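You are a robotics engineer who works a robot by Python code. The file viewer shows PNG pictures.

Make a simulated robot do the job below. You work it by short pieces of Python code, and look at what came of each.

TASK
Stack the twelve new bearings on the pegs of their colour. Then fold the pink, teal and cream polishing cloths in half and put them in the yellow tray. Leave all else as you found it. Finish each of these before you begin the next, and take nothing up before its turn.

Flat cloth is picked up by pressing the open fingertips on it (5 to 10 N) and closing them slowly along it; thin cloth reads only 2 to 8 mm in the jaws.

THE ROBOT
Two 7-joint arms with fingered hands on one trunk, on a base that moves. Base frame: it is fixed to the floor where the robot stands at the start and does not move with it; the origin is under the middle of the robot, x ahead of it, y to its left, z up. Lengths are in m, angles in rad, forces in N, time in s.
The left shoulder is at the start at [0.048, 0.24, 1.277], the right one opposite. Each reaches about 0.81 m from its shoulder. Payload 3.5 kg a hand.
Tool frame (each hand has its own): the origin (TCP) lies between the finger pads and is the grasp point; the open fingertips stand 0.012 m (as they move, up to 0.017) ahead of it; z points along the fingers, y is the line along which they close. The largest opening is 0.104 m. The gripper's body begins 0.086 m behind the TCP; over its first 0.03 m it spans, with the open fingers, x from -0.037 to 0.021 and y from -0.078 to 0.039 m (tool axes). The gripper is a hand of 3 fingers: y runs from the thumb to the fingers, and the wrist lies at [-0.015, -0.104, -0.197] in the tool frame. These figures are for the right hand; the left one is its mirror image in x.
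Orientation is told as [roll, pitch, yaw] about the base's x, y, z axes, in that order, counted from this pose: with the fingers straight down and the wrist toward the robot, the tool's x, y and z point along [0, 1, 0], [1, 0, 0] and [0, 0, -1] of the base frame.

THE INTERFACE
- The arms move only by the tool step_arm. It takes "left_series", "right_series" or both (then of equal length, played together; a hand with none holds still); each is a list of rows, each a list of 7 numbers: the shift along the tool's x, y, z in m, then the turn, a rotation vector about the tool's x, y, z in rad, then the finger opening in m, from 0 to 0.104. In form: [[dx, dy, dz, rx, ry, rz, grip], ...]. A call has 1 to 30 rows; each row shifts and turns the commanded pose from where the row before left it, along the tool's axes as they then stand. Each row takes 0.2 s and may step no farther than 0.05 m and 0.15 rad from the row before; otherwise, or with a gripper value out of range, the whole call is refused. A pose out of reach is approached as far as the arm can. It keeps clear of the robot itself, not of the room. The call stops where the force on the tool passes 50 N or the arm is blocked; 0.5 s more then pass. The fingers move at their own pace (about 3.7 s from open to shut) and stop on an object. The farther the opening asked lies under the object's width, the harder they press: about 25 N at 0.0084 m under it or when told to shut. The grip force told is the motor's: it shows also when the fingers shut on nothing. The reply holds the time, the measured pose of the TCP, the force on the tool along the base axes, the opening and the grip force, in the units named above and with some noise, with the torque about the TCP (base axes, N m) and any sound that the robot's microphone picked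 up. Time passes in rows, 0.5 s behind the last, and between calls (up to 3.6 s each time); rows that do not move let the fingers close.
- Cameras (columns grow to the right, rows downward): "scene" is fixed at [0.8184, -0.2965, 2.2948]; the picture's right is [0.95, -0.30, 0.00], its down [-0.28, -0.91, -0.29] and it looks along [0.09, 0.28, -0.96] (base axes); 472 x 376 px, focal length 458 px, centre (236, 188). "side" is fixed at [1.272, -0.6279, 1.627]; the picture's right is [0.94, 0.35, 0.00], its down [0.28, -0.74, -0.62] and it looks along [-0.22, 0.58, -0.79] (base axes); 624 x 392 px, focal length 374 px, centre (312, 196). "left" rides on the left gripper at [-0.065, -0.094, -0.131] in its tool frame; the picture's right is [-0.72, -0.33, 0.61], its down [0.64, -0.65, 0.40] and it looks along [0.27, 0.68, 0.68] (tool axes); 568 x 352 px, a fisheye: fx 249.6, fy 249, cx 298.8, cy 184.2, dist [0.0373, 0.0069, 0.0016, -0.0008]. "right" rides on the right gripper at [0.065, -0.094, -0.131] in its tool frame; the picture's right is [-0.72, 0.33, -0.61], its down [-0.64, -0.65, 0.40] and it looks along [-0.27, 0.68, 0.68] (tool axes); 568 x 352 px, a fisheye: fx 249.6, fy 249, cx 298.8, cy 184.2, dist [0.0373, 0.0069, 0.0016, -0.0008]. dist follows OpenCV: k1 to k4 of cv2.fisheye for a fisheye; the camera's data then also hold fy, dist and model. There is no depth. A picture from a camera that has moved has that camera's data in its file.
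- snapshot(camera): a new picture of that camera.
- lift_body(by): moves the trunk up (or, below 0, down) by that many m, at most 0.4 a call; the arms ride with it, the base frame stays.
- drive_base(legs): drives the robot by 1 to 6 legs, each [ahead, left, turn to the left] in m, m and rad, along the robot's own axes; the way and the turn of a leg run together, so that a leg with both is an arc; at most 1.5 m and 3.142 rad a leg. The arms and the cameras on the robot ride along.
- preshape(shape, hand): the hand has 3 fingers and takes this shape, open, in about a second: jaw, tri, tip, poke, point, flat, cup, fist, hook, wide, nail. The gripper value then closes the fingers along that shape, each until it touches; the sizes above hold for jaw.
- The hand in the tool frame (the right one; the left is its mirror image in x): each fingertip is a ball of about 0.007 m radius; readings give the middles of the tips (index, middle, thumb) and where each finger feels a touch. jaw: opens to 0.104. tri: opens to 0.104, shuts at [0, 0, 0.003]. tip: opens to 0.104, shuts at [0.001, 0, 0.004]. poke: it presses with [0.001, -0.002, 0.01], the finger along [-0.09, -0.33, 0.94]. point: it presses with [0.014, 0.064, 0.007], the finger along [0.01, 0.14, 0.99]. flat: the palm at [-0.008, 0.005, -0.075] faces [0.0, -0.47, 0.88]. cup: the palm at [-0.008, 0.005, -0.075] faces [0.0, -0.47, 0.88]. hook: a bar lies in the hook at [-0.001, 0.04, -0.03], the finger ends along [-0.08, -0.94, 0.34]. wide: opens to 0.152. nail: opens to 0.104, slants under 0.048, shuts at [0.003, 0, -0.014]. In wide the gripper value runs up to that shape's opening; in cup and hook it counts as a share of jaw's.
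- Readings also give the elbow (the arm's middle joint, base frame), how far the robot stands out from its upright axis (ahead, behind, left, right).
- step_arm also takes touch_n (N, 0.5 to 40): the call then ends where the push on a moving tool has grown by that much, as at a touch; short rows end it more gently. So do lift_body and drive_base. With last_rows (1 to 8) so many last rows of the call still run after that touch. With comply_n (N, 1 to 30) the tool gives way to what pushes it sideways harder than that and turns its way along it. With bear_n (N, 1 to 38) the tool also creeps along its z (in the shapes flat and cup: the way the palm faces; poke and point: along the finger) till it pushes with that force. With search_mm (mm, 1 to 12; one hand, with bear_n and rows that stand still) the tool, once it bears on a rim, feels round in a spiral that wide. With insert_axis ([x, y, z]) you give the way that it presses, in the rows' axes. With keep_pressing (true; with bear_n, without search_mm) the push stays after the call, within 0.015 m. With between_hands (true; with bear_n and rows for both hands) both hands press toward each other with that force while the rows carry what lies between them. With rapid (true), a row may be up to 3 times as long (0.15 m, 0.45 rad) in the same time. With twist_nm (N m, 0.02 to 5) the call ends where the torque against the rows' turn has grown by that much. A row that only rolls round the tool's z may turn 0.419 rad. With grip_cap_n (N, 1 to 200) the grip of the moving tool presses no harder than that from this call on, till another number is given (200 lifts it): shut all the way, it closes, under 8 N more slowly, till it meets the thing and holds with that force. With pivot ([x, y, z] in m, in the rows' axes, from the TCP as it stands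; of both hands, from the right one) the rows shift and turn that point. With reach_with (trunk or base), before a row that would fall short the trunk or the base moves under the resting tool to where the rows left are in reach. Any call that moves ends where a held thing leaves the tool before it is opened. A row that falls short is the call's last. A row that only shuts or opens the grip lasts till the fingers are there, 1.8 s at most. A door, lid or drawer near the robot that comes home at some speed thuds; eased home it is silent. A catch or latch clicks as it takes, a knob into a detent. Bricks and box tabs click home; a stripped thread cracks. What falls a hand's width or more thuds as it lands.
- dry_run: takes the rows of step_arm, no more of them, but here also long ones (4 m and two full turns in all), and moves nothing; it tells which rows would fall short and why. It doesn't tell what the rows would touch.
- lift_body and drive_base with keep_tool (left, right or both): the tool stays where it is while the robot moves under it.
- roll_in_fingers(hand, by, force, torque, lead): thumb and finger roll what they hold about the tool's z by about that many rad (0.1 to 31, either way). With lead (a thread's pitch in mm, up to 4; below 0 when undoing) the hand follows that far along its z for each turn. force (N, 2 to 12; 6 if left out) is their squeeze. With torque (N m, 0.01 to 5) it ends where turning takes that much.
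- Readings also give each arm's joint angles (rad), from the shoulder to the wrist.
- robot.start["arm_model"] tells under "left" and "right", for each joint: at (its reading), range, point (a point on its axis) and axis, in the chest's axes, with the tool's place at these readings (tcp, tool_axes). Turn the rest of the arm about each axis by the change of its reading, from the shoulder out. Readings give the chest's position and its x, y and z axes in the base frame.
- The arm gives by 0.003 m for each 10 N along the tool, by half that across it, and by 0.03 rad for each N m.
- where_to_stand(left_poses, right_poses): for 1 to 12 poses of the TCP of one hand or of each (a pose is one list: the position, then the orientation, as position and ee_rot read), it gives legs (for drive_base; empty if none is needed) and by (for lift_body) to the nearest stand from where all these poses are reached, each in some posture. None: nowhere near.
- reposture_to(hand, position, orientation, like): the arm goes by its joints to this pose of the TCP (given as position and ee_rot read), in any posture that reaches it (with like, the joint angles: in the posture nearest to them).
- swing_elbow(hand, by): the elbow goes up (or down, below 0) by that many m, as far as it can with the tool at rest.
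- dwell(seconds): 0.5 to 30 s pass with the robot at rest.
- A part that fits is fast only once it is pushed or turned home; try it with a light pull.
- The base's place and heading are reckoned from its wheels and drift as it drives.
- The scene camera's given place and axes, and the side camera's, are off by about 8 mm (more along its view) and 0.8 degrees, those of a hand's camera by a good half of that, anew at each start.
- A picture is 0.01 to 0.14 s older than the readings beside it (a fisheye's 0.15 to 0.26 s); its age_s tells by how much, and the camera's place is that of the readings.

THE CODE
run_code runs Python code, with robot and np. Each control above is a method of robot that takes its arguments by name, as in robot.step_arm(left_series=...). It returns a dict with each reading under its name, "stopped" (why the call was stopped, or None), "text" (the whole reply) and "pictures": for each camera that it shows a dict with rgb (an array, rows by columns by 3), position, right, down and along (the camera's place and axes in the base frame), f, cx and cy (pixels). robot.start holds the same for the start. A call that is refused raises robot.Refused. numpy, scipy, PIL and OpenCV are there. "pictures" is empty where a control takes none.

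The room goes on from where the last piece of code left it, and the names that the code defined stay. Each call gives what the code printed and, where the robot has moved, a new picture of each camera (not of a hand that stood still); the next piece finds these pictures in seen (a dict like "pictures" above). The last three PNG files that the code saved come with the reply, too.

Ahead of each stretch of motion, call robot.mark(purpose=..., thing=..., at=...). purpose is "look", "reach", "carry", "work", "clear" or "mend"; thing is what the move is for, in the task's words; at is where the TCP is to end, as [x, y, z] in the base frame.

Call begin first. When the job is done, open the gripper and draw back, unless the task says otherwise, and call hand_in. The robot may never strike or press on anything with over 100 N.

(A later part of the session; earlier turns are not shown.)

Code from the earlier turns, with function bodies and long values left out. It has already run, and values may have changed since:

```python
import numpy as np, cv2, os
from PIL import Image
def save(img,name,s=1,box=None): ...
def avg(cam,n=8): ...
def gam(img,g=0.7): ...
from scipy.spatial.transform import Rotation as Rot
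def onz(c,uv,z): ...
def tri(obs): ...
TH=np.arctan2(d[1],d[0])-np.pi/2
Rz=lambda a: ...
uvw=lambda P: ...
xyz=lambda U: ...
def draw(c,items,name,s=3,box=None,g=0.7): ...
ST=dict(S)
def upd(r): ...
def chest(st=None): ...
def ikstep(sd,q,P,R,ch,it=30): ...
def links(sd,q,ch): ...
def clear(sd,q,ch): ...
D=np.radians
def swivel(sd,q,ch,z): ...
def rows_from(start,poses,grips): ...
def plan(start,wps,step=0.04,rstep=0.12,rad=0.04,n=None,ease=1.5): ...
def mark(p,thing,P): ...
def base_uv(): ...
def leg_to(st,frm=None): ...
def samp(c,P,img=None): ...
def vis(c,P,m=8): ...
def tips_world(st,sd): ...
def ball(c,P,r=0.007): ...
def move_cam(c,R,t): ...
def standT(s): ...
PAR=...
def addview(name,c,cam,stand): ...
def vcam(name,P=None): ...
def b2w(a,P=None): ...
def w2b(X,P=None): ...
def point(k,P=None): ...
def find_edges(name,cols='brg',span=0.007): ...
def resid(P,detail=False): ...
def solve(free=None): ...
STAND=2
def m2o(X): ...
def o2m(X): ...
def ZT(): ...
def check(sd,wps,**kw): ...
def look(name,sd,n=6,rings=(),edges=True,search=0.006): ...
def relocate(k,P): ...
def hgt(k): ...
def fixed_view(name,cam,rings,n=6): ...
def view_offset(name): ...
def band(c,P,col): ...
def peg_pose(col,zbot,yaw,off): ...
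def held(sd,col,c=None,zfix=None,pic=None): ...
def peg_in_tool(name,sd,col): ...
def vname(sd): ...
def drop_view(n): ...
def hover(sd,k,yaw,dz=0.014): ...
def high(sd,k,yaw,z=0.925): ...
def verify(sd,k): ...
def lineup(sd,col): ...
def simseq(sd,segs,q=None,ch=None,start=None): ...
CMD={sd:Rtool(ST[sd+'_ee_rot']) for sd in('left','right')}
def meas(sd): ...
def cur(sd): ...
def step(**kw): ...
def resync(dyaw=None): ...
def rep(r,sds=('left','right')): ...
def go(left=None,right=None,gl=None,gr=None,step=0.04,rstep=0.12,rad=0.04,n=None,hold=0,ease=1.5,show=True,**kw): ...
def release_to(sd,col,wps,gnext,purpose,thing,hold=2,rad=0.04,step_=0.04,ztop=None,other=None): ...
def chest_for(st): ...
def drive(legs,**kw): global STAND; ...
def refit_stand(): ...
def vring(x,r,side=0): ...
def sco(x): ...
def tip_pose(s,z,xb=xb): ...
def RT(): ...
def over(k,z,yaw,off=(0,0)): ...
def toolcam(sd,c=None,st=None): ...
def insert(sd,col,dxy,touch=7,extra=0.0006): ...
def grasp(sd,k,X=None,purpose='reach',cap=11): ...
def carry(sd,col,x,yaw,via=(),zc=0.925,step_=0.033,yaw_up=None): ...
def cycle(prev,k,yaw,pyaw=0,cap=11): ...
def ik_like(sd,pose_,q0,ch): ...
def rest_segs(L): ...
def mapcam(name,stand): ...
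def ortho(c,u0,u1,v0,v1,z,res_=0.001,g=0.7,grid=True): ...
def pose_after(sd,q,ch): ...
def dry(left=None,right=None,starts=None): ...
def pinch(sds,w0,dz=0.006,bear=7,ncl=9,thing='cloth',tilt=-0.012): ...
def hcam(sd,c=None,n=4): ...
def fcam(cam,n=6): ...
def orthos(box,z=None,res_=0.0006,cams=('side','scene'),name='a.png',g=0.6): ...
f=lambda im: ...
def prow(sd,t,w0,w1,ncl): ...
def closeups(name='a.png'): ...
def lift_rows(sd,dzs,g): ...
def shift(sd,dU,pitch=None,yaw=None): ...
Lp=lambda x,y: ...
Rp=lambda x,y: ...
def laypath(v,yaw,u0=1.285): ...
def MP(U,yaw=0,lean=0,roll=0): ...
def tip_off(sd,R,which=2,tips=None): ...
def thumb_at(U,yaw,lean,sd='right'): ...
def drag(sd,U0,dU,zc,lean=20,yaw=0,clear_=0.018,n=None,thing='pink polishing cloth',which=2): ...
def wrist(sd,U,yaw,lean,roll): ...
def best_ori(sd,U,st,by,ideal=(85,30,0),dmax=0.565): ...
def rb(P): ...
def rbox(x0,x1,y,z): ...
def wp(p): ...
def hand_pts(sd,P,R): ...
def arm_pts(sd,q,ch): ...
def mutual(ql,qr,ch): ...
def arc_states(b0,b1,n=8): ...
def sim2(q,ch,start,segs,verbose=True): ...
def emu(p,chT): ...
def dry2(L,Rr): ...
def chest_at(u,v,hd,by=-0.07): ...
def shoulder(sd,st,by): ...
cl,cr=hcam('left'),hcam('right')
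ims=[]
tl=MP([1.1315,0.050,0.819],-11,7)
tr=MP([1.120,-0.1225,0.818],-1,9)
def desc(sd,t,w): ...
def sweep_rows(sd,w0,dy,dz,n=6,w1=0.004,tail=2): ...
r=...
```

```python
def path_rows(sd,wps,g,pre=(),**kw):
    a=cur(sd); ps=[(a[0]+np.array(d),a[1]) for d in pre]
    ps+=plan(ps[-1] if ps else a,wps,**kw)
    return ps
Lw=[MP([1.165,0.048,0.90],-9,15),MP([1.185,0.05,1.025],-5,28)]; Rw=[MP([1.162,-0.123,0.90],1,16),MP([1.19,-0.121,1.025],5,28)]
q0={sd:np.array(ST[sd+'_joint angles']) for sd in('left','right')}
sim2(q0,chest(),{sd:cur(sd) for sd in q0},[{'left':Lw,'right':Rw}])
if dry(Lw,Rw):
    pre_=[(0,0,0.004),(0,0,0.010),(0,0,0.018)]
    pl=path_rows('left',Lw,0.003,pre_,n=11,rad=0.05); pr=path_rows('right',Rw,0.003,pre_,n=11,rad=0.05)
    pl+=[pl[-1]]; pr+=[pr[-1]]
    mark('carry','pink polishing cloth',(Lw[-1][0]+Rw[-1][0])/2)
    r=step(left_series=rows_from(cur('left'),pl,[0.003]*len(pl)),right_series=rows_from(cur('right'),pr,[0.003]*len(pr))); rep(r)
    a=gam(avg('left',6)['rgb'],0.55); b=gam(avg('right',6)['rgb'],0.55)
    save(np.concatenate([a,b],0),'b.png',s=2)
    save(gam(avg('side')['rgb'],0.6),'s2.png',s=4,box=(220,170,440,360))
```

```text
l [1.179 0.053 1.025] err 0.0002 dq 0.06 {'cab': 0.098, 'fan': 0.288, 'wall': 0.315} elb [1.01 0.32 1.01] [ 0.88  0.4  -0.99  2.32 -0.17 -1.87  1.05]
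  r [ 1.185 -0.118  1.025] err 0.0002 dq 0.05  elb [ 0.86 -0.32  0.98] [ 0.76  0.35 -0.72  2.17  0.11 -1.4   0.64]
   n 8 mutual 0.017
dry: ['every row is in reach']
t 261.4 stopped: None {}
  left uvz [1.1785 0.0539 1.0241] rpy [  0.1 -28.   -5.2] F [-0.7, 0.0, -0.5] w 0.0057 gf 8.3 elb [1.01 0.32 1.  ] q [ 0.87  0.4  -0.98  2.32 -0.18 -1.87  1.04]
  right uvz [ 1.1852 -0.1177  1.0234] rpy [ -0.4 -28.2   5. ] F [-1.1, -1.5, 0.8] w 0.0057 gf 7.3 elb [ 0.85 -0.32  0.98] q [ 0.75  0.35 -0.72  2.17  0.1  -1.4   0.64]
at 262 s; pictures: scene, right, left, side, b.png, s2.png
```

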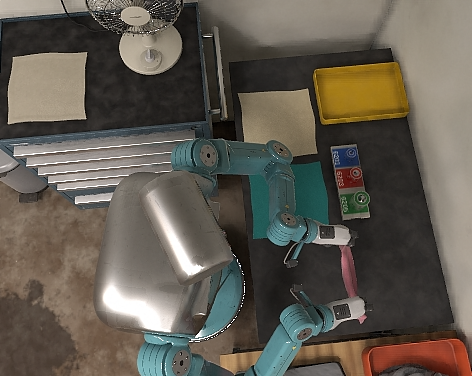

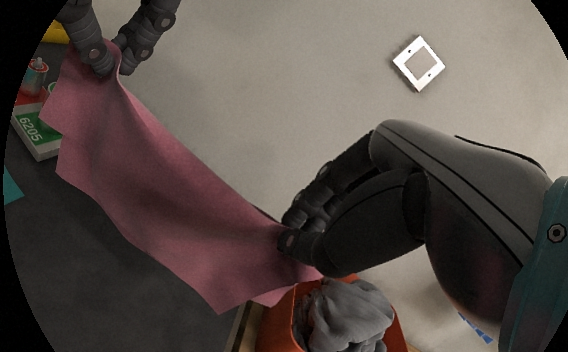

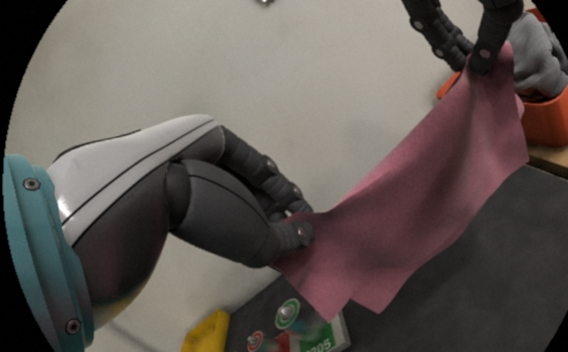

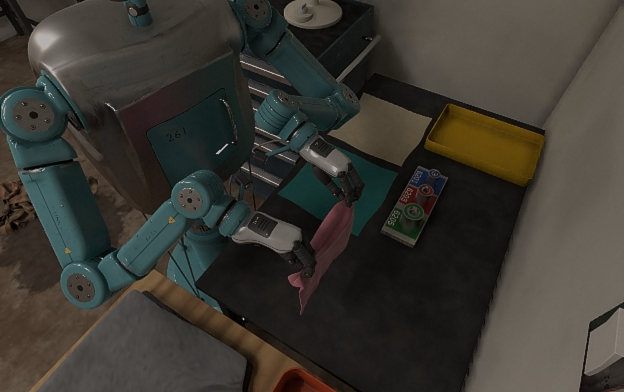

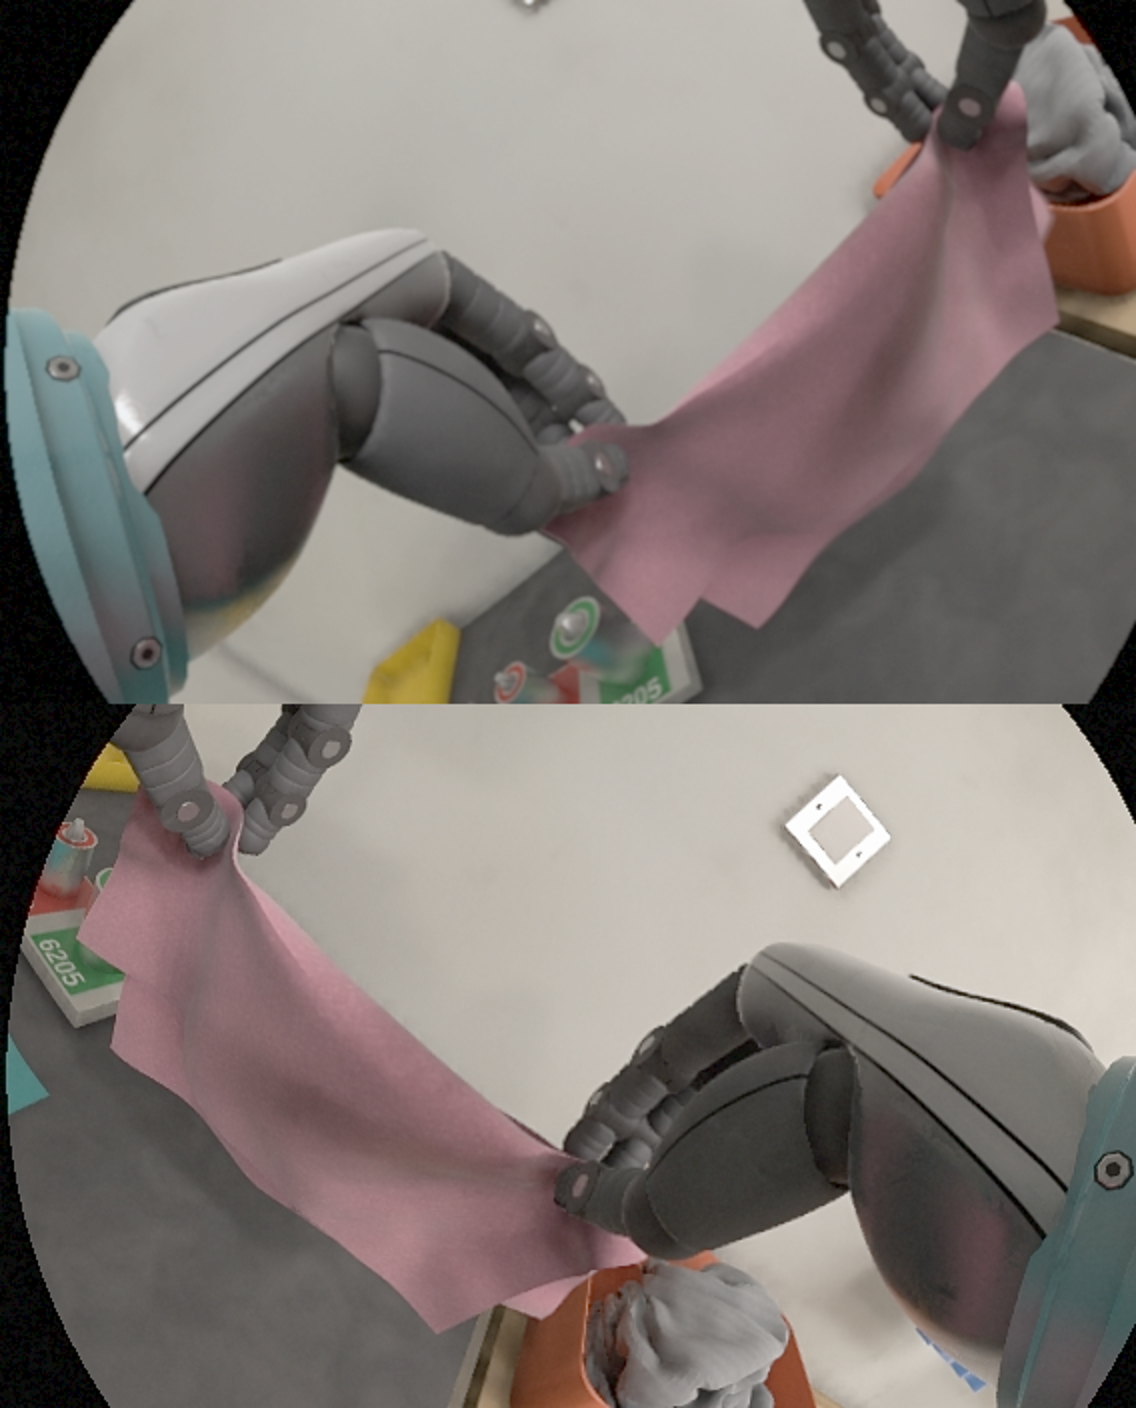

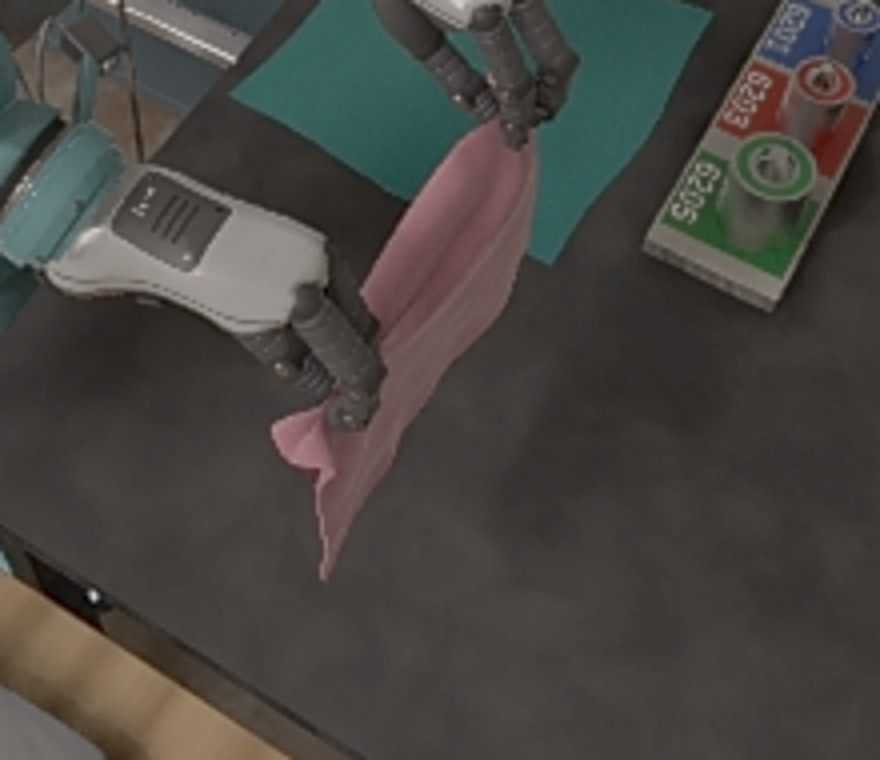

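```python
cl,cr=hcam('left'),hcam('right'); cs=fcam('side')
for nm,a,b in [('A',(658,645),(78,235)),('B',(757,628),(112,343)),('C',(1057,320),(438,628))]:
    t=tri([(cl,np.array(a)/2),(cr,np.array(b)/2)]); print(nm,np.round(uvw(t[0]),3),t[1:])
t=tri([(cs,np.array([220+323/4,170+580/4])),(cr,np.array((543,614))/2)]); print('D',np.round(uvw(t[0]),3),t[1:])
t=tri([(cs,np.array([220+323/4,170+580/4])),(cr,np.array((438,628))/2)]); print('C?',np.round(uvw(t[0]),3),t[1:])
```

```text
A [1.181 0.099 0.938] ([np.float64(0.0006860413130622881), np.float64(0.0006860413130621514)],)
B [1.196 0.072 0.891] ([np.float64(0.0003493339489376491), np.float64(0.00034933394893741276)],)
C [ 1.197 -0.139  0.899] ([np.float64(0.000694126886525141), np.float64(0.0006941268865252656)],)
D [ 1.212 -0.172  0.934] ([np.float64(0.0011978293457995184), np.float64(0.0011978293457994866)],)
C? [ 1.205 -0.15   0.882] ([np.float64(0.006515158800968222), np.float64(0.006515158800968223)],)
at 262 s; pictures: none, as the robot has not moved
```

```python
q0={sd:np.array(ST[sd+'_joint angles']) for sd in('left','right')}; a0={sd:cur(sd) for sd in q0}
b0=base_uv(); bm=(0.69,0.085,D(10)); 
q=dict(q0)
for b in arc_states(b0,bm,10):
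    ch=chest_at(*b)
    for sd in q: q[sd],e=ikstep(sd,q[sd],*a0[sd],ch)
print({sd:(np.round(q[sd],2),np.round(uvw(links(sd,q[sd],ch)[1]),2)) for sd in q},mutual(q['left'],q['right'],ch))
print(dry2([emu(a0['left'],chest_at(*b)) for b in arc_states(b0,bm,4)],[emu(a0['right'],chest_at(*b)) for b in arc_states(b0,bm,4)]))
for hd in (48,50,52):
    b1=(0.765,0.19,D(hd)); print('=== hd',hd)
    Ls=[[1.29,0.665,0.97],[1.29,0.66,0.925],[1.29,0.56,0.842]]; Rs=[[1.459,0.655,0.97],[1.459,0.65,0.925],[1.459,0.555,0.842]]
    oL=[best_ori('left',np.array(U)+[-0.007,0.004,0],b1,-0.07,ideal=(85,26,0),dmax=0.57) for U in Ls]
    oR=[best_ori('right',np.array(U)+[-0.007,0.004,0],b1,-0.07,ideal=(92,26,0),dmax=0.57) for U in Rs]
    print(oL,'\n',oR)
    q2=dict(q); q2['left']=swivel('left',q['left'],chest_at(*bm),1.2)
    print('drive',[(clear('left',q2['left'],chest_at(*b))['cab'],clear('left',q2['left'],chest_at(*b))['fan']) for b in arc_states(bm,b1,5)])
    ch=chest_at(*b1); a={sd:pose_after(sd,q2[sd],ch) for sd in q2}; print({sd:np.round(uvw(a[sd][0]),3) for sd in a})
    sim2(q2,ch,a,[{'left':[MP(U,*o[0])],'right':[MP(V,*p[0])]} for U,o,V,p in zip(Ls,oL,Rs,oR)])
```

```text
{'left': (array([ 0.99, -0.06, -1.19,  1.92, -0.17, -1.65,  1.01]), array([0.95, 0.33, 1.02])), 'right': (array([ 0.2 ,  0.9 , -0.15,  2.51,  0.2 , -1.41,  0.87]), array([ 0.88, -0.36,  1.02]))} 0.03852418633417817
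['right hand would fall short: row 4 (row 4: joint 4 at its end (1 is at the shoulder); short by 0.051 m and 0.087 rad; the last pose is in reach with the trunk moved by 0.05 m; with reach_with the robot looks for a place from which the rows are in reach)']
=== hd 48
[(array([ 74.,  27., -14.]), 21, 0.57), (array([ 72.,  26., -16.]), 25, 0.57), (array([ 68.,  21., -20.]), 31, 0.57)] 
 [(array([ 78.,  35., -17.]), 28, 0.57), (array([ 74.,  36., -23.]), 37, 0.571), (array([ 83.,  26., -11.]), 17, 0.57)]
drive [(0.184, 0.259), (0.17, 0.213), (0.163, 0.158), (0.161, 0.099), (0.156, 0.041)]
{'left': array([1.169, 0.466, 1.024]), 'right': array([1.303, 0.328, 1.005])}
  l [1.282 0.669 0.97 ] err 0.0001 dq 0.23 {'cab': 0.113, 'fan': 0.041, 'wall': 0.225} elb [0.9  0.52 1.15] [ 1.5  -0.3  -1.72  0.66  0.34 -1.17  1.85]
  r [1.451 0.659 0.97 ] err 0.0001 dq 0.34  elb [1.22 0.24 1.11] [ 1.32  0.31 -1.13  0.64  1.1  -0.18 -0.25]
   n 11 mutual 0.020
  l [1.282 0.664 0.925] err 0.0002 dq 0.06 {'cab': 0.09, 'fan': 0.141, 'wall': 0.226} elb [0.89 0.52 1.12] [ 1.42 -0.29 -1.76  0.64  0.28 -1.07  1.93]
  r [1.451 0.654 0.925] err 0.0001 dq 0.55  elb [1.18 0.25 1.06] [ 1.11  0.14 -0.58  0.62  0.15 -0.19  0.08]
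   n 3 mutual 0.004
  l [1.282 0.564 0.842] err 0.0002 dq 0.05 {'cab': 0.05, 'fan': 0.142, 'wall': 0.238} elb [0.89 0.49 1.08] [ 1.24 -0.37 -1.83  0.65  0.18 -1.03  2.1 ]
  r [1.451 0.559 0.842] err 0.0001 dq 0.80  elb [1.25 0.21 1.13] [ 1.49  0.4  -2.38  0.63  1.13  0.37  0.74]
   n 5 mutual 0.012
=== hd 50
[(array([ 73.,  28., -16.]), 24, 0.57), (array([ 70.,  26., -18.]), 28, 0.57), (array([ 66.,  21., -22.]), 34, 0.57)] 
 [(array([ 81.,  33., -14.]), 23, 0.57), (array([ 78.,  33., -18.]), 29, 0.57), (array([85., 26., -9.]), 14, 0.57)]
drive [(0.183, 0.258), (0.169, 0.21), (0.163, 0.151), (0.16, 0.09), (0.155, 0.033)]
{'left': array([1.159, 0.48 , 1.024]), 'right': array([1.298, 0.346, 1.005])}
  l [1.282 0.669 0.97 ] err 0.0002 dq 0.23 {'cab': 0.108, 'fan': 0.033, 'wall': 0.225} elb [0.89 0.52 1.14] [ 1.49 -0.32 -1.72  0.65  0.3  -1.11  1.88]
  r [1.451 0.659 0.97 ] err 0.0001 dq 0.47  elb [1.23 0.25 1.11] [ 1.29  0.33 -0.91  0.62  1.45 -0.33 -0.76]
   n 11 mutual 0.027
  l [1.282 0.664 0.925] err 0.0002 dq 0.07 {'cab': 0.084, 'fan': 0.136, 'wall': 0.226} elb [0.88 0.52 1.12] [ 1.41 -0.3  -1.75  0.64  0.25 -0.99  1.94]
  r [1.451 0.654 0.925] err 0.0001 dq 0.26  elb [1.22 0.25 1.08] [ 1.21  0.31 -0.96  0.62  1.03 -0.18 -0.36]
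   n 3 mutual 0.043
  l [1.282 0.564 0.842] err 0.0002 dq 0.05 {'cab': 0.044, 'fan': 0.134, 'wall': 0.237} elb [0.88 0.49 1.08] [ 1.23 -0.38 -1.83  0.64  0.14 -0.95  2.11]
  r [1.451 0.559 0.842] err 0.0002 dq 0.41  elb [1.23 0.19 1.05] [ 1.05  0.46 -0.77  0.61  1.89 -0.5  -1.34]
   n 5 mutual 0.050
=== hd 52
[(array([ 71.,  28., -18.]), 27, 0.57), (array([ 68.,  27., -21.]), 32, 0.57), (array([ 64.,  21., -25.]), 38, 0.57)] 
 [(array([ 82.,  32., -12.]), 19, 0.57), (array([ 80.,  32., -15.]), 24, 0.57), (array([86., 26., -8.]), 12, 0.57)]
drive [(0.183, 0.256), (0.168, 0.206), (0.163, 0.144), (0.158, 0.081), (0.155, 0.027)]
{'left': array([1.149, 0.494, 1.024]), 'right': array([1.292, 0.365, 1.005])}
  l [1.282 0.669 0.97 ] err 0.0002 dq 0.24 {'cab': 0.103, 'fan': 0.027, 'wall': 0.226} elb [0.88 0.52 1.14] [ 1.48 -0.33 -1.72  0.65  0.28 -1.03  1.88]
  r [1.451 0.659 0.97 ] err 0.0001 dq 0.48  elb [1.23 0.25 1.1 ] [ 1.26  0.38 -0.82  0.65  1.46 -0.41 -0.81]
   n 10 mutual 0.034
  l [1.282 0.664 0.925] err 0.0000 dq 0.08 {'cab': 0.078, 'fan': 0.126, 'wall': 0.227} elb [0.87 0.53 1.12] [ 1.4  -0.3  -1.76  0.65  0.2  -0.9   1.98]
  r [1.451 0.654 0.925] err 0.0000 dq 0.08  elb [1.22 0.25 1.08] [ 1.19  0.37 -0.86  0.64  1.37 -0.27 -0.74]
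   n 3 mutual 0.054
  l [1.282 0.564 0.842] err 0.0002 dq 0.05 {'cab': 0.037, 'fan': 0.125, 'wall': 0.236} elb [0.87 0.49 1.08] [ 1.22 -0.38 -1.83  0.64  0.09 -0.86  2.14]
  r [1.451 0.559 0.842] err 0.0001 dq 0.17  elb [1.23 0.19 1.05] [ 1.    0.49 -0.64  0.64  1.79 -0.57 -1.32]
   n 5 mutual 0.063
at 262 s; pictures: scene, side
```

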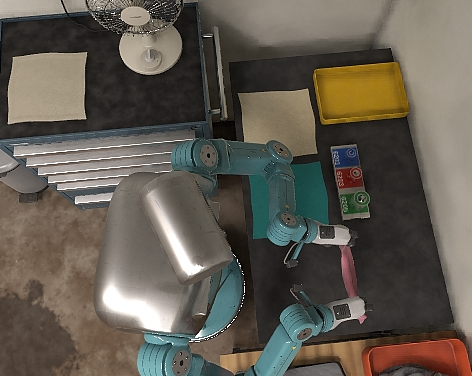

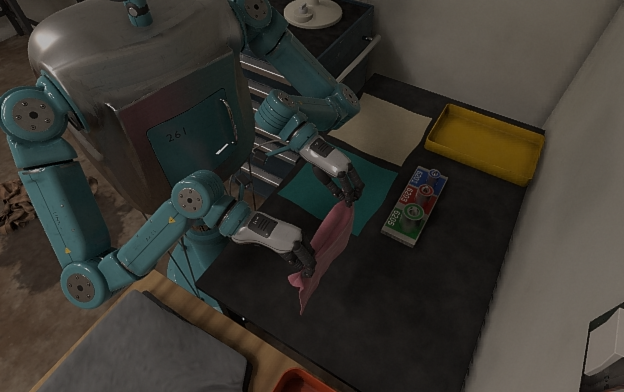

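```python
Ls=[[1.29,0.665,0.975],[1.29,0.66,0.925],[1.29,0.56,0.84]]; Rs=[[1.459,0.655,0.975],[1.459,0.652,0.925],[1.459,0.557,0.84]]
oL=[(71,28,-18),(70,26,-19),(66,21,-23)]; oR=[(79,31,-17),(77,32,-20),(78,21,-17)]
for bm in [(0.665,0.17,D(-2)),(0.665,0.18,D(2))]:
    q=dict(q0)
    for b in arc_states(b0,bm,10):
        ch=chest_at(*b)
        for sd in q: q[sd],e=ikstep(sd,q[sd],*a0[sd],ch)
    print('#####',bm,{sd:(np.round(q[sd],2),np.round(uvw(links(sd,q[sd],ch)[1]),2)) for sd in q},clear('left',q['left'],ch))
    print(dry2([emu(a0['left'],chest_at(*b)) for b in arc_states(b0,bm,4)],[emu(a0['right'],chest_at(*b)) for b in arc_states(b0,bm,4)]))
    for ez in (1.10,1.15):
        b1=(0.765,0.19,D(50)); print('=== ez',ez)
        q2=dict(q); q2['left']=swivel('left',q['left'],chest_at(*bm),ez)
        print('drive',[(clear('left',q2['left'],chest_at(*b))['cab'],clear('left',q2['left'],chest_at(*b))['fan']) for b in arc_states(bm,b1,5)])
        ch=chest_at(*b1); a={sd:pose_after(sd,q2[sd],ch) for sd in q2}; print({sd:np.round(uvw(a[sd][0]),3) for sd in a})
        sim2(q2,ch,a,[{'left':[MP(U,*o)],'right':[MP(V,*p)]} for U,o,V,p in zip(Ls,oL,Rs,oR)])
```

```text
##### (0.665, 0.17, np.float64(-0.03490658503988659)) {'left': (array([ 1.03, -0.12, -1.16,  1.75, -0.24, -1.71,  1.08]), array([0.97, 0.34, 1.03])), 'right': (array([ 0.45,  0.87, -0.26,  2.27,  0.44, -1.14,  0.64]), array([ 0.8 , -0.3 ,  1.02]))} {'cab': 0.113, 'fan': 0.232, 'wall': 0.315, 'tab': 0.061}
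['every row is in reach']
=== ez 1.1
drive [(0.121, 0.226), (0.102, 0.199), (0.086, 0.16), (0.063, 0.107), (0.054, 0.056)]
{'left': array([1.173, 0.523, 1.024]), 'right': array([1.312, 0.423, 1.023])}
  l [1.282 0.669 0.975] err 0.0001 dq 0.19 {'cab': 0.049, 'fan': 0.055, 'wall': 0.226} elb [0.87 0.53 1.11] [ 1.32 -0.26 -1.32  0.77 -0.07 -1.12  1.7 ]
  r [1.451 0.659 0.975] err 0.0001 dq 0.31  elb [1.22 0.25 1.1 ] [ 1.25  0.32 -0.83  0.71  0.95 -0.38 -0.37]
   n 9 mutual 0.020
  l [1.282 0.664 0.925] err 0.0001 dq 0.07 {'cab': 0.053, 'fan': 0.119, 'wall': 0.227} elb [0.87 0.52 1.09] [ 1.26 -0.28 -1.35  0.66 -0.1  -0.99  1.77]
  r [1.451 0.656 0.925] err 0.0001 dq 0.16  elb [1.21 0.25 1.07] [ 1.17  0.26 -0.79  0.64  0.69 -0.24 -0.22]
   n 3 mutual 0.037
  l [1.282 0.564 0.84 ] err 0.0002 dq 0.05 {'cab': 0.012, 'fan': 0.122, 'wall': 0.237} elb [0.87 0.48 1.05] [ 1.07 -0.36 -1.43  0.65 -0.21 -0.93  1.94]
  r [1.451 0.561 0.84 ] err 0.0002 dq 0.09  elb [1.23 0.18 1.04] [ 1.    0.5  -0.86  0.89  0.89 -0.37 -0.3 ]
   n 5 mutual 0.040
=== ez 1.15
drive [(0.151, 0.224), (0.137, 0.197), (0.128, 0.158), (0.115, 0.103), (0.105, 0.05)]
{'left': array([1.173, 0.523, 1.024]), 'right': array([1.312, 0.423, 1.023])}
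  l [1.282 0.669 0.975] err 0.0002 dq 0.19 {'cab': 0.085, 'fan': 0.05, 'wall': 0.226} elb [0.88 0.54 1.13] [ 1.42 -0.24 -1.53  0.77  0.12 -1.11  1.81]
  r [1.451 0.659 0.975] err 0.0001 dq 0.31  elb [1.22 0.25 1.1 ] [ 1.25  0.32 -0.83  0.71  0.95 -0.38 -0.37]
   n 9 mutual 0.020
  l [1.282 0.664 0.925] err 0.0002 dq 0.07 {'cab': 0.069, 'fan': 0.123, 'wall': 0.227} elb [0.88 0.53 1.11] [ 1.34 -0.27 -1.57  0.67  0.08 -1.    1.87]
  r [1.451 0.656 0.925] err 0.0001 dq 0.16  elb [1.21 0.25 1.07] [ 1.17  0.26 -0.79  0.64  0.69 -0.24 -0.22]
   n 3 mutual 0.037
  l [1.282 0.564 0.84 ] err 0.0002 dq 0.05 {'cab': 0.027, 'fan': 0.124, 'wall': 0.237} elb [0.87 0.49 1.06] [ 1.16 -0.36 -1.65  0.65 -0.03 -0.94  2.05]
  r [1.451 0.561 0.84 ] err 0.0002 dq 0.09  elb [1.23 0.18 1.04] [ 1.    0.5  -0.86  0.89  0.89 -0.37 -0.3 ]
   n 5 mutual 0.040
##### (0.665, 0.18, np.float64(0.03490658503988659)) {'left': (array([ 1.04, -0.22, -1.19,  1.64, -0.24, -1.65,  1.08]), array([0.96, 0.34, 1.04])), 'right': (array([ 0.26,  0.99, -0.09,  2.32,  0.47, -1.08,  0.7 ]), array([ 0.8 , -0.31,  1.04]))} {'cab': 0.108, 'fan': 0.217, 'wall': 0.315, 'tab': 0.069}
['every row is in reach']
=== ez 1.1
drive [(0.118, 0.216), (0.099, 0.202), (0.086, 0.172), (0.067, 0.13), (0.055, 0.086)]
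{'left': array([1.202, 0.487, 1.024]), 'right': array([1.334, 0.377, 1.023])}
  l [1.282 0.669 0.975] err 0.0001 dq 0.16 {'cab': 0.048, 'fan': 0.077, 'wall': 0.226} elb [0.87 0.53 1.11] [ 1.31 -0.26 -1.3   0.77 -0.08 -1.11  1.69]
  r [1.451 0.659 0.975] err 0.0001 dq 0.30  elb [1.22 0.24 1.1 ] [ 1.26  0.33 -0.84  0.71  0.96 -0.38 -0.36]
   n 10 mutual 0.018
  l [1.282 0.664 0.925] err 0.0001 dq 0.07 {'cab': 0.052, 'fan': 0.119, 'wall': 0.227} elb [0.87 0.52 1.09] [ 1.25 -0.29 -1.33  0.66 -0.12 -0.99  1.76]
  r [1.451 0.656 0.925] err 0.0001 dq 0.16  elb [1.21 0.25 1.07] [ 1.17  0.27 -0.8   0.64  0.69 -0.24 -0.21]
   n 3 mutual 0.037
  l [1.282 0.564 0.84 ] err 0.0002 dq 0.05 {'cab': 0.011, 'fan': 0.122, 'wall': 0.237} elb [0.87 0.48 1.05] [ 1.07 -0.36 -1.41  0.65 -0.23 -0.93  1.93]
  r [1.451 0.561 0.84 ] err 0.0002 dq 0.09  elb [1.23 0.18 1.04] [ 1.    0.5  -0.88  0.89  0.9  -0.36 -0.29]
   n 5 mutual 0.040
=== ez 1.15
drive [(0.146, 0.216), (0.136, 0.201), (0.127, 0.172), (0.117, 0.129), (0.106, 0.082)]
{'left': array([1.202, 0.487, 1.024]), 'right': array([1.334, 0.377, 1.023])}
  l [1.282 0.669 0.975] err 0.0001 dq 0.16 {'cab': 0.085, 'fan': 0.077, 'wall': 0.226} elb [0.88 0.54 1.13] [ 1.41 -0.24 -1.52  0.77  0.11 -1.11  1.8 ]
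  r [1.451 0.659 0.975] err 0.0001 dq 0.30  elb [1.22 0.24 1.1 ] [ 1.26  0.33 -0.84  0.71  0.96 -0.38 -0.36]
   n 10 mutual 0.018
  l [1.282 0.664 0.925] err 0.0002 dq 0.07 {'cab': 0.068, 'fan': 0.123, 'wall': 0.227} elb [0.88 0.53 1.11] [ 1.34 -0.27 -1.56  0.67  0.07 -1.    1.86]
  r [1.451 0.656 0.925] err 0.0001 dq 0.16  elb [1.21 0.25 1.07] [ 1.17  0.27 -0.8   0.64  0.69 -0.24 -0.21]
   n 3 mutual 0.037
  l [1.282 0.564 0.84 ] err 0.0002 dq 0.05 {'cab': 0.027, 'fan': 0.124, 'wall': 0.237} elb [0.87 0.49 1.06] [ 1.15 -0.36 -1.64  0.65 -0.04 -0.94  2.04]
  r [1.451 0.561 0.84 ] err 0.0002 dq 0.09  elb [1.23 0.18 1.04] [ 1.    0.5  -0.88  0.89  0.9  -0.36 -0.29]
   n 5 mutual 0.040
at 262 s; pictures: scene, side
```

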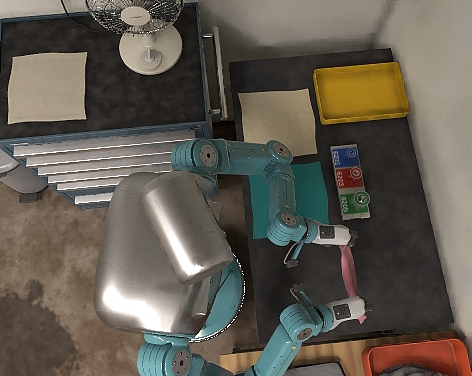

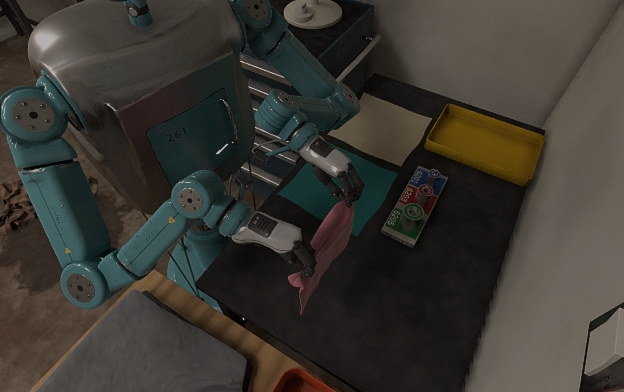

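```python
bm=(0.665,0.17,D(-2))
mark('carry','pink polishing cloth',(cur('left')[0]+cur('right')[0])/2)
r=drive([leg_to(bm)],keep_tool='both')
for sd in('left','right'): CMD[sd]=meas(sd)[1]
rep(r); print(np.linalg.norm(cur('left')[0]-cur('right')[0]))
if r['stopped'] is None:
    ez=uvw(r['left_elbow'])[2]
    r=upd(robot.swing_elbow(hand='left',by=float(1.19-ez))); rep(r)
    print(clear('left',np.array(ST['left_joint angles']),chest()))
```

```text
base [0.6668 0.1663] -2.6399262061808977
t 265.5 stopped: None {}
  left uvz [1.1775 0.0491 1.0247] rpy [  0.1 -28.4  -5.3] F [-1.0, -0.1, -0.7] w 0.0057 gf 7.9 elb [0.98 0.33 1.03] q [ 1.02 -0.12 -1.16  1.76 -0.26 -1.71  1.08]
  right uvz [ 1.1834 -0.1222  1.0231] rpy [  0.  -28.1   5. ] F [-0.8, -1.3, 0.4] w 0.0057 gf 7.0 elb [ 0.8  -0.31  1.02] q [ 0.46  0.87 -0.27  2.27  0.44 -1.14  0.64]
0.17137599015031243
t 267.1 stopped: None {}
  left uvz [1.1773 0.0492 1.025 ] rpy [  0.1 -28.5  -5.3] F [-1.1, -0.2, -0.1] w 0.0057 gf 7.8 elb [1.04 0.36 1.18] q [ 1.64 -0.03 -1.7   1.76  0.37 -1.68  1.75]
  right uvz [ 1.1832 -0.1216  1.0236] rpy [  0.  -28.1   5. ] F [-0.5, -1.4, 0.7] w 0.0057 gf 7.6 elb [ 0.8  -0.31  1.02] q [ 0.46  0.87 -0.27  2.27  0.44 -1.14  0.64]
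{'cab': 0.177, 'fan': 0.236, 'wall': 0.317, 'tab': 0.194}
at 267 s; pictures: scene, right, left, side
```

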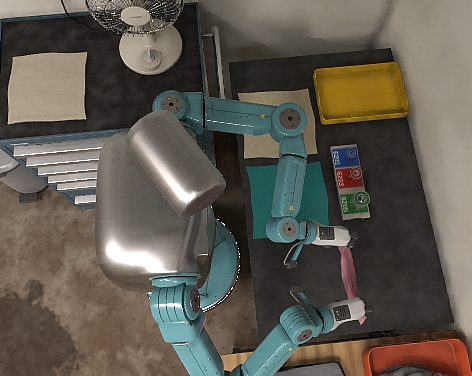

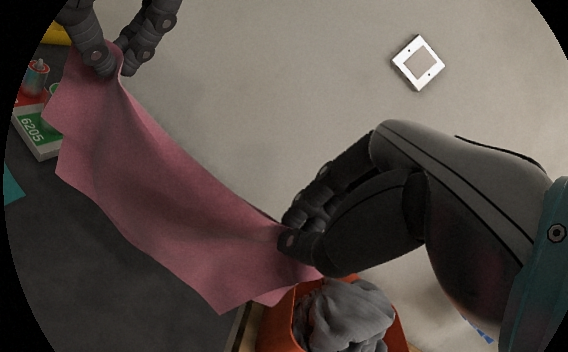

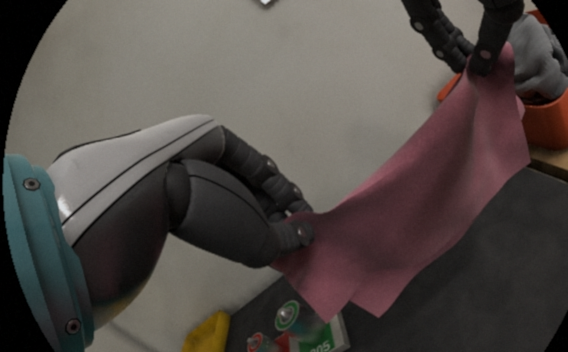

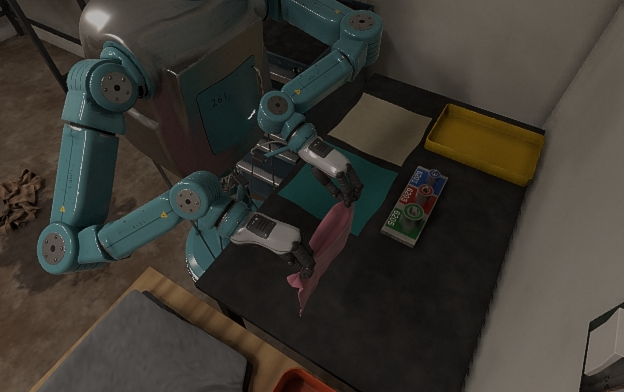

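```python
b1=(0.765,0.19,D(50.5)); ql=np.array(ST['left_joint angles'])
cs_=[clear('left',ql,chest_at(*b)) for b in arc_states(base_uv(),b1,6)]; print([(c['cab'],c['fan']) for c in cs_])
pr=pose_after('right',np.array(ST['right_joint angles']),chest_at(*b1)); pl=pose_after('left',ql,chest_at(*b1))
print(np.round(uvw(pl[0]),3),np.round(uvw(pr[0]),3))
if min(min(c['cab'],c['fan']) for c in cs_)>0.03:
    mark('carry','pink polishing cloth',(pl[0]+pr[0])/2)
    r=drive([leg_to(b1)]); rep(r)
```

```text
[(0.17, 0.23), (0.163, 0.211), (0.155, 0.181), (0.154, 0.141), (0.147, 0.089), (0.141, 0.043)]
[1.168 0.528 1.027] [1.308 0.43  1.025]
base [0.7614 0.1906] 50.988923418064154
t 270.5 stopped: None {}
  left uvz [1.1614 0.5328 1.0248] rpy [  0.1 -28.4  48.1] F [0.0, -0.5, 0.0] w 0.0057 gf 7.8 elb [0.83 0.6  1.18] q [ 1.64 -0.03 -1.7   1.76  0.37 -1.68  1.75]
  right uvz [1.3024 0.4354 1.0233] rpy [  0.  -28.1  58.4] F [0.5, -1.2, 1.0] w 0.0053 gf 7.5 elb [1.22 0.02 1.02] q [ 0.46  0.87 -0.27  2.27  0.44 -1.14  0.64]
at 271 s; pictures: scene, right, left, side
```

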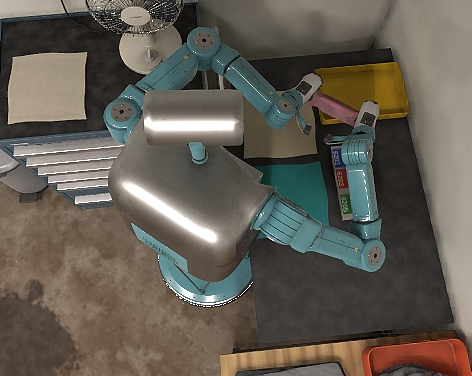

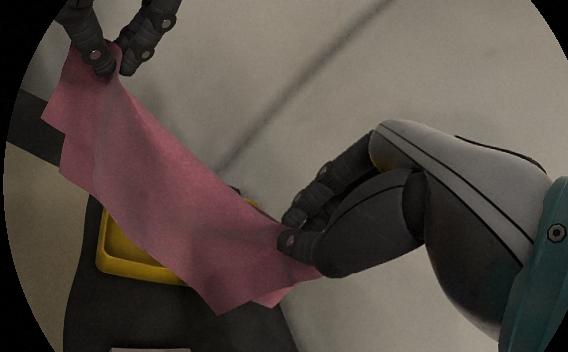

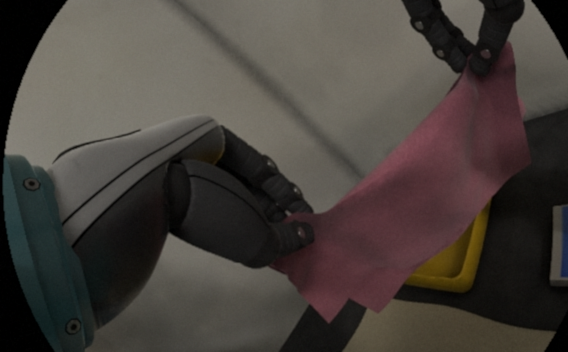

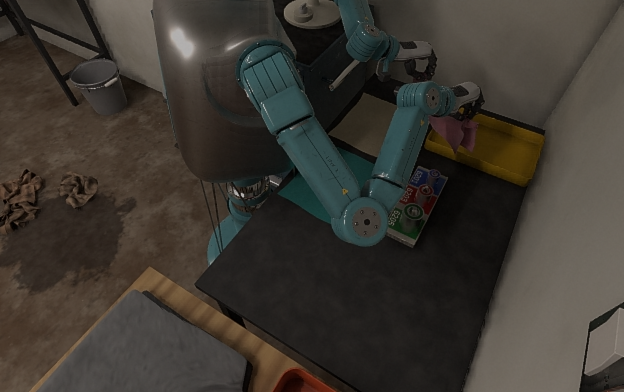

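```python
def seg(a,b,n=20): return xyz(np.linspace(a,b,n))
def rect(u0,u1,v0,v1,z): return np.concatenate([np.array([xyz(p) for p in np.linspace(a,b,20)]) for a,b in [((u0,v0,z),(u1,v0,z)),((u1,v0,z),(u1,v1,z)),((u1,v1,z),(u0,v1,z)),((u0,v1,z),(u0,v0,z))]])
def poly(C,z): return np.concatenate([np.array([xyz([p[0],p[1],z]) for p in np.linspace(C[i],C[(i+1)%len(C)],20)]) for i in range(len(C))])
CREAM=[(0.947,0.665),(1.204,0.659),(1.200,0.404),(0.944,0.410)]; TEAL=[(0.948,0.381),(1.205,0.374),(1.201,0.120),(0.944,0.128)]
items=[(rect(1.228,1.535,0.513,0.715,0.838),(0,255,0)),(rect(1.245,1.337,0.159,0.42,0.818),(0,255,255)),(poly(CREAM,0.802),(255,0,0))]
draw(hcam('left'),items,'a.png',s=4,box=(300,130,568,352),g=0.55)
draw(hcam('right'),items,'b.png',s=4,box=(0,130,330,352),g=0.55)
draw(fcam('side'),items,'c.png',s=6,box=(400,80,560,200),g=0.55)
```

```text
at 271 s; pictures: a.png, b.png, c.png
```

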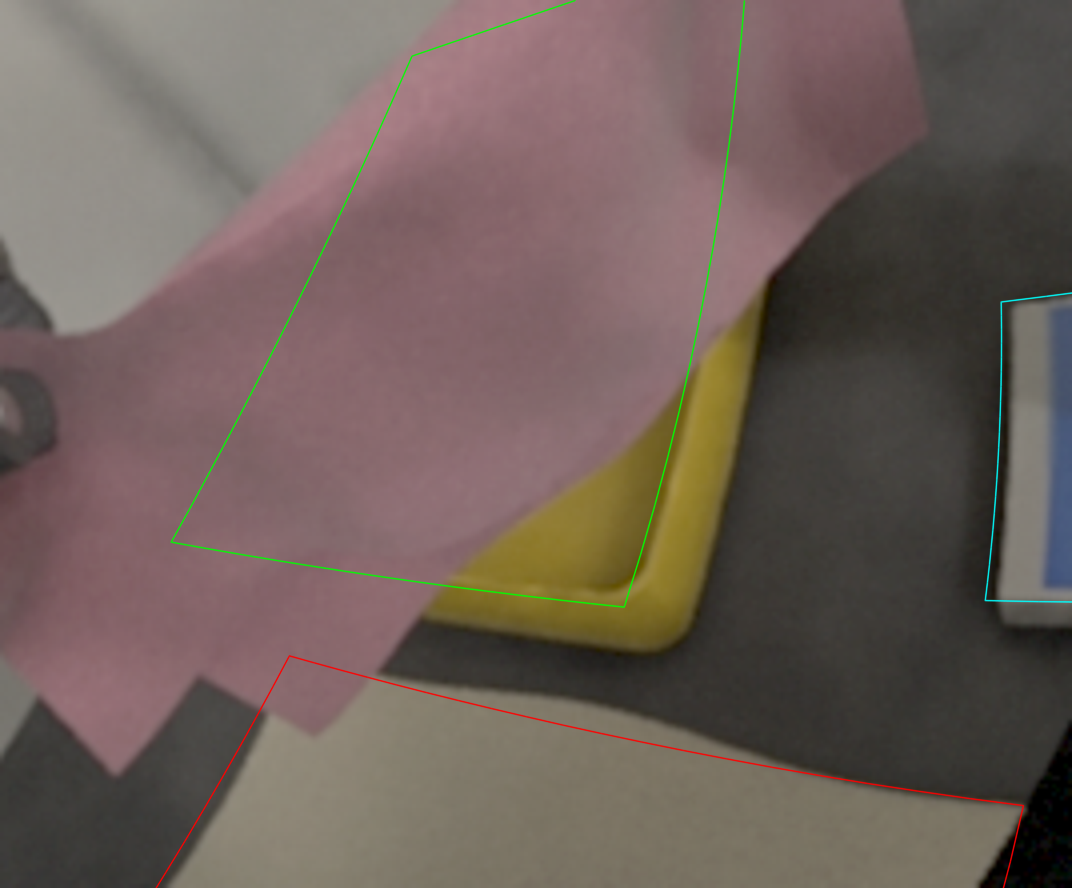

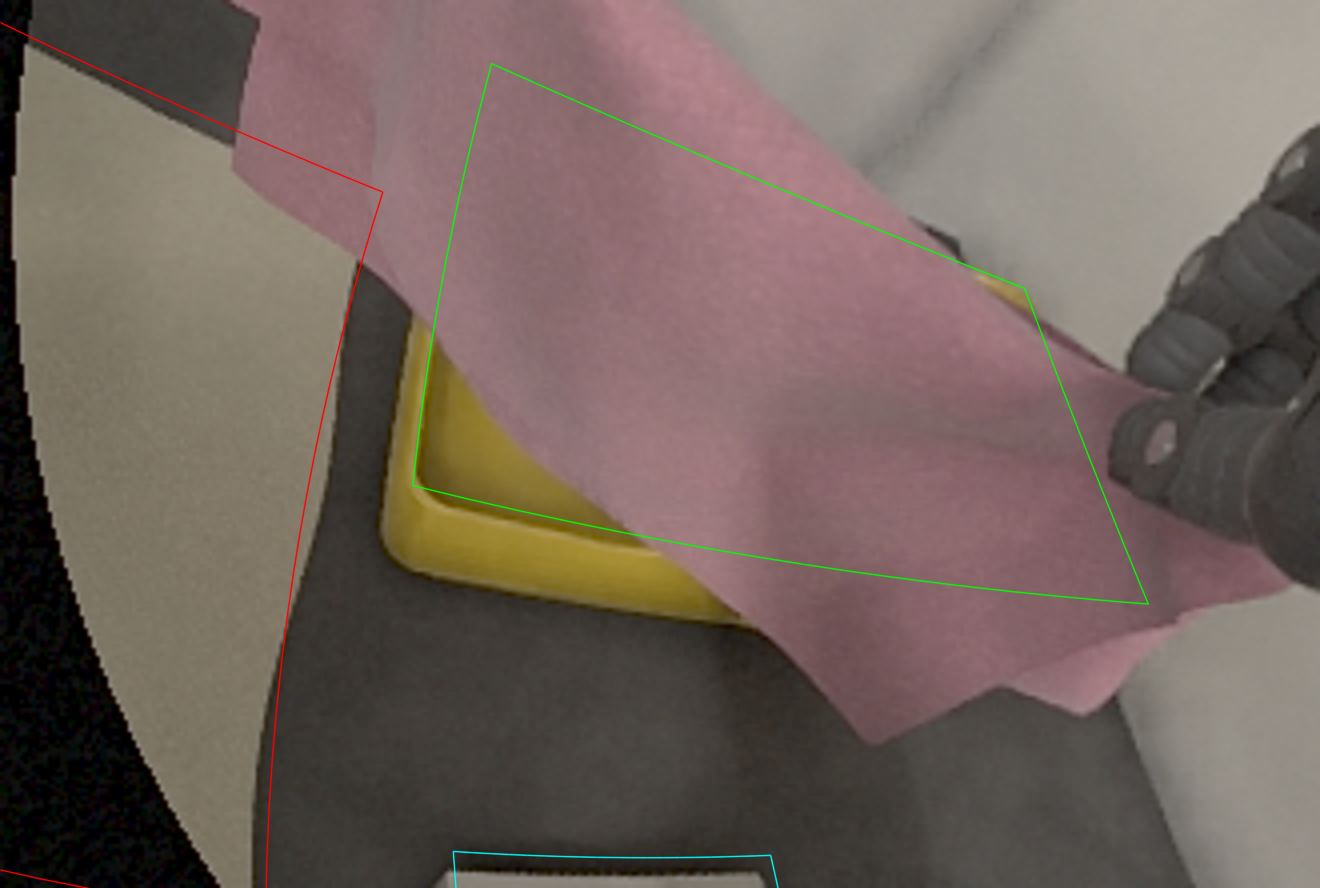

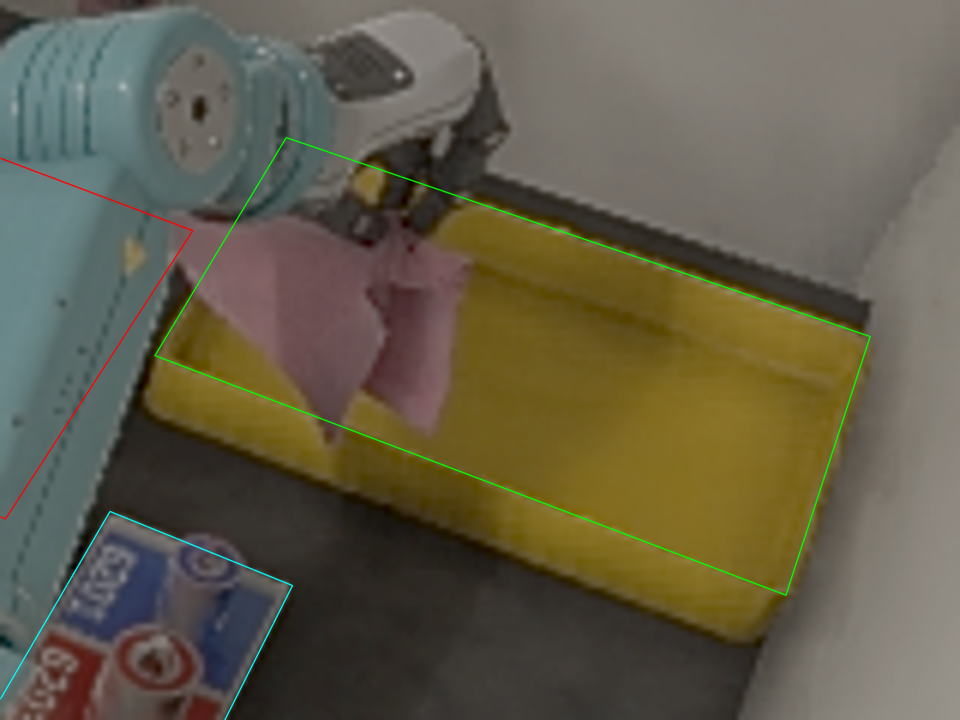

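```python
print(STAND,PAR['s_%d'%STAND])
cl,cr=hcam('left'),hcam('right')
obs=[(cl,(553.25,206.5),(1.337,0.42,0.818)),(cl,(549.75,279.5),(1.245,0.42,0.818)),(cr,(112.5,348),(1.245,0.42,0.818)),(cr,(190.5,348.75),(1.337,0.42,0.818)),(cl,(555.5,331.5),(1.2,0.404,0.802))]
for c,uv,U in obs: print(np.round(uvw(onz(c,np.array(uv),U[2]))-U,4))
for c,uv in [(cl,(300+668/4,130+450/4)),(cl,(300+520/4,130+583/4)),(cr,(560/4,130+533/4)),(cr,(419/4,130+420/4))]: print(np.round(uvw(onz(c,np.array(uv),0.838)),4))
```

```text
6 [ 0.0059 -0.0046 -0.0037]
[-0.002  -0.0036  0.    ]
[ 0.0008 -0.0035  0.    ]
[-0.0012 -0.0053  0.    ]
[-0.0043 -0.0059  0.    ]
[-0.0001  0.0003  0.    ]
[1.2788 0.5135 0.838 ]
[1.232  0.5492 0.838 ]
[1.2725 0.5084 0.838 ]
[1.2276 0.5352 0.838 ]
at 271 s; pictures: none, as the robot has not moved
```

```python
PAR['s_%d'%STAND][:2]+=xyz([0.0015,0.004,0])[:2]
def told(U): return uvw(m2o(xyz(U)))
def dsw(sd,p,ch=None):
    ch=ch or chest(); m=1 if sd=='left' else -1
    s=links(sd,np.array(ST[sd+'_joint angles']),ch)[0]
    return np.linalg.norm(p[0]+p[1]@np.array([m*0.015,-0.1044,-0.1973])-s)
def pair(UL,vR,zR,d=0.171):
    return [UL[0]+np.sqrt(d*d-(UL[1]-vR)**2-(UL[2]-zR)**2),vR,zR]
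Ls=[[1.245,0.63,1.015],[1.292,0.688,0.975],[1.292,0.678,0.932],[1.291,0.635,0.872],[1.291,0.60,0.845],[1.291,0.570,0.835]]
Rs=[pair(Ls[0],0.565,1.015),pair(Ls[1],0.66,0.975),pair(Ls[2],0.652,0.928),pair(Ls[3],0.615,0.872),pair(Ls[4],0.583,0.85),pair(Ls[5],0.555,0.843)]
st=base_uv()
for U,V in zip(Ls,Rs):
    print(np.round(V,3),best_ori('left',told(U),st,-0.07,ideal=(80,26,0),dmax=0.571),best_ori('right',told(V),st,-0.07,ideal=(86,26,0),dmax=0.571))
```

```text
[1.403 0.565 1.015] (array([79., 26., -2.]), 3, 0.571) (array([86., 26.,  0.]), 0, 0.506)
[1.461 0.66  0.975] (array([ 68.,  30., -15.]), 24, 0.571) (array([ 78.,  32., -10.]), 17, 0.571)
[1.461 0.652 0.928] (array([ 66.,  29., -18.]), 28, 0.571) (array([ 76.,  32., -12.]), 20, 0.571)
[1.461 0.615 0.872] (array([ 63.,  25., -21.]), 33, 0.571) (array([ 77.,  29., -11.]), 17, 0.571)
[1.461 0.583 0.85 ] (array([ 61.,  23., -23.]), 36, 0.571) (array([79., 27., -8.]), 13, 0.571)
[1.461 0.555 0.843] (array([ 61.,  22., -23.]), 35, 0.571) (array([82., 26., -5.]), 8, 0.571)
at 271 s; pictures: none, as the robot has not moved
```

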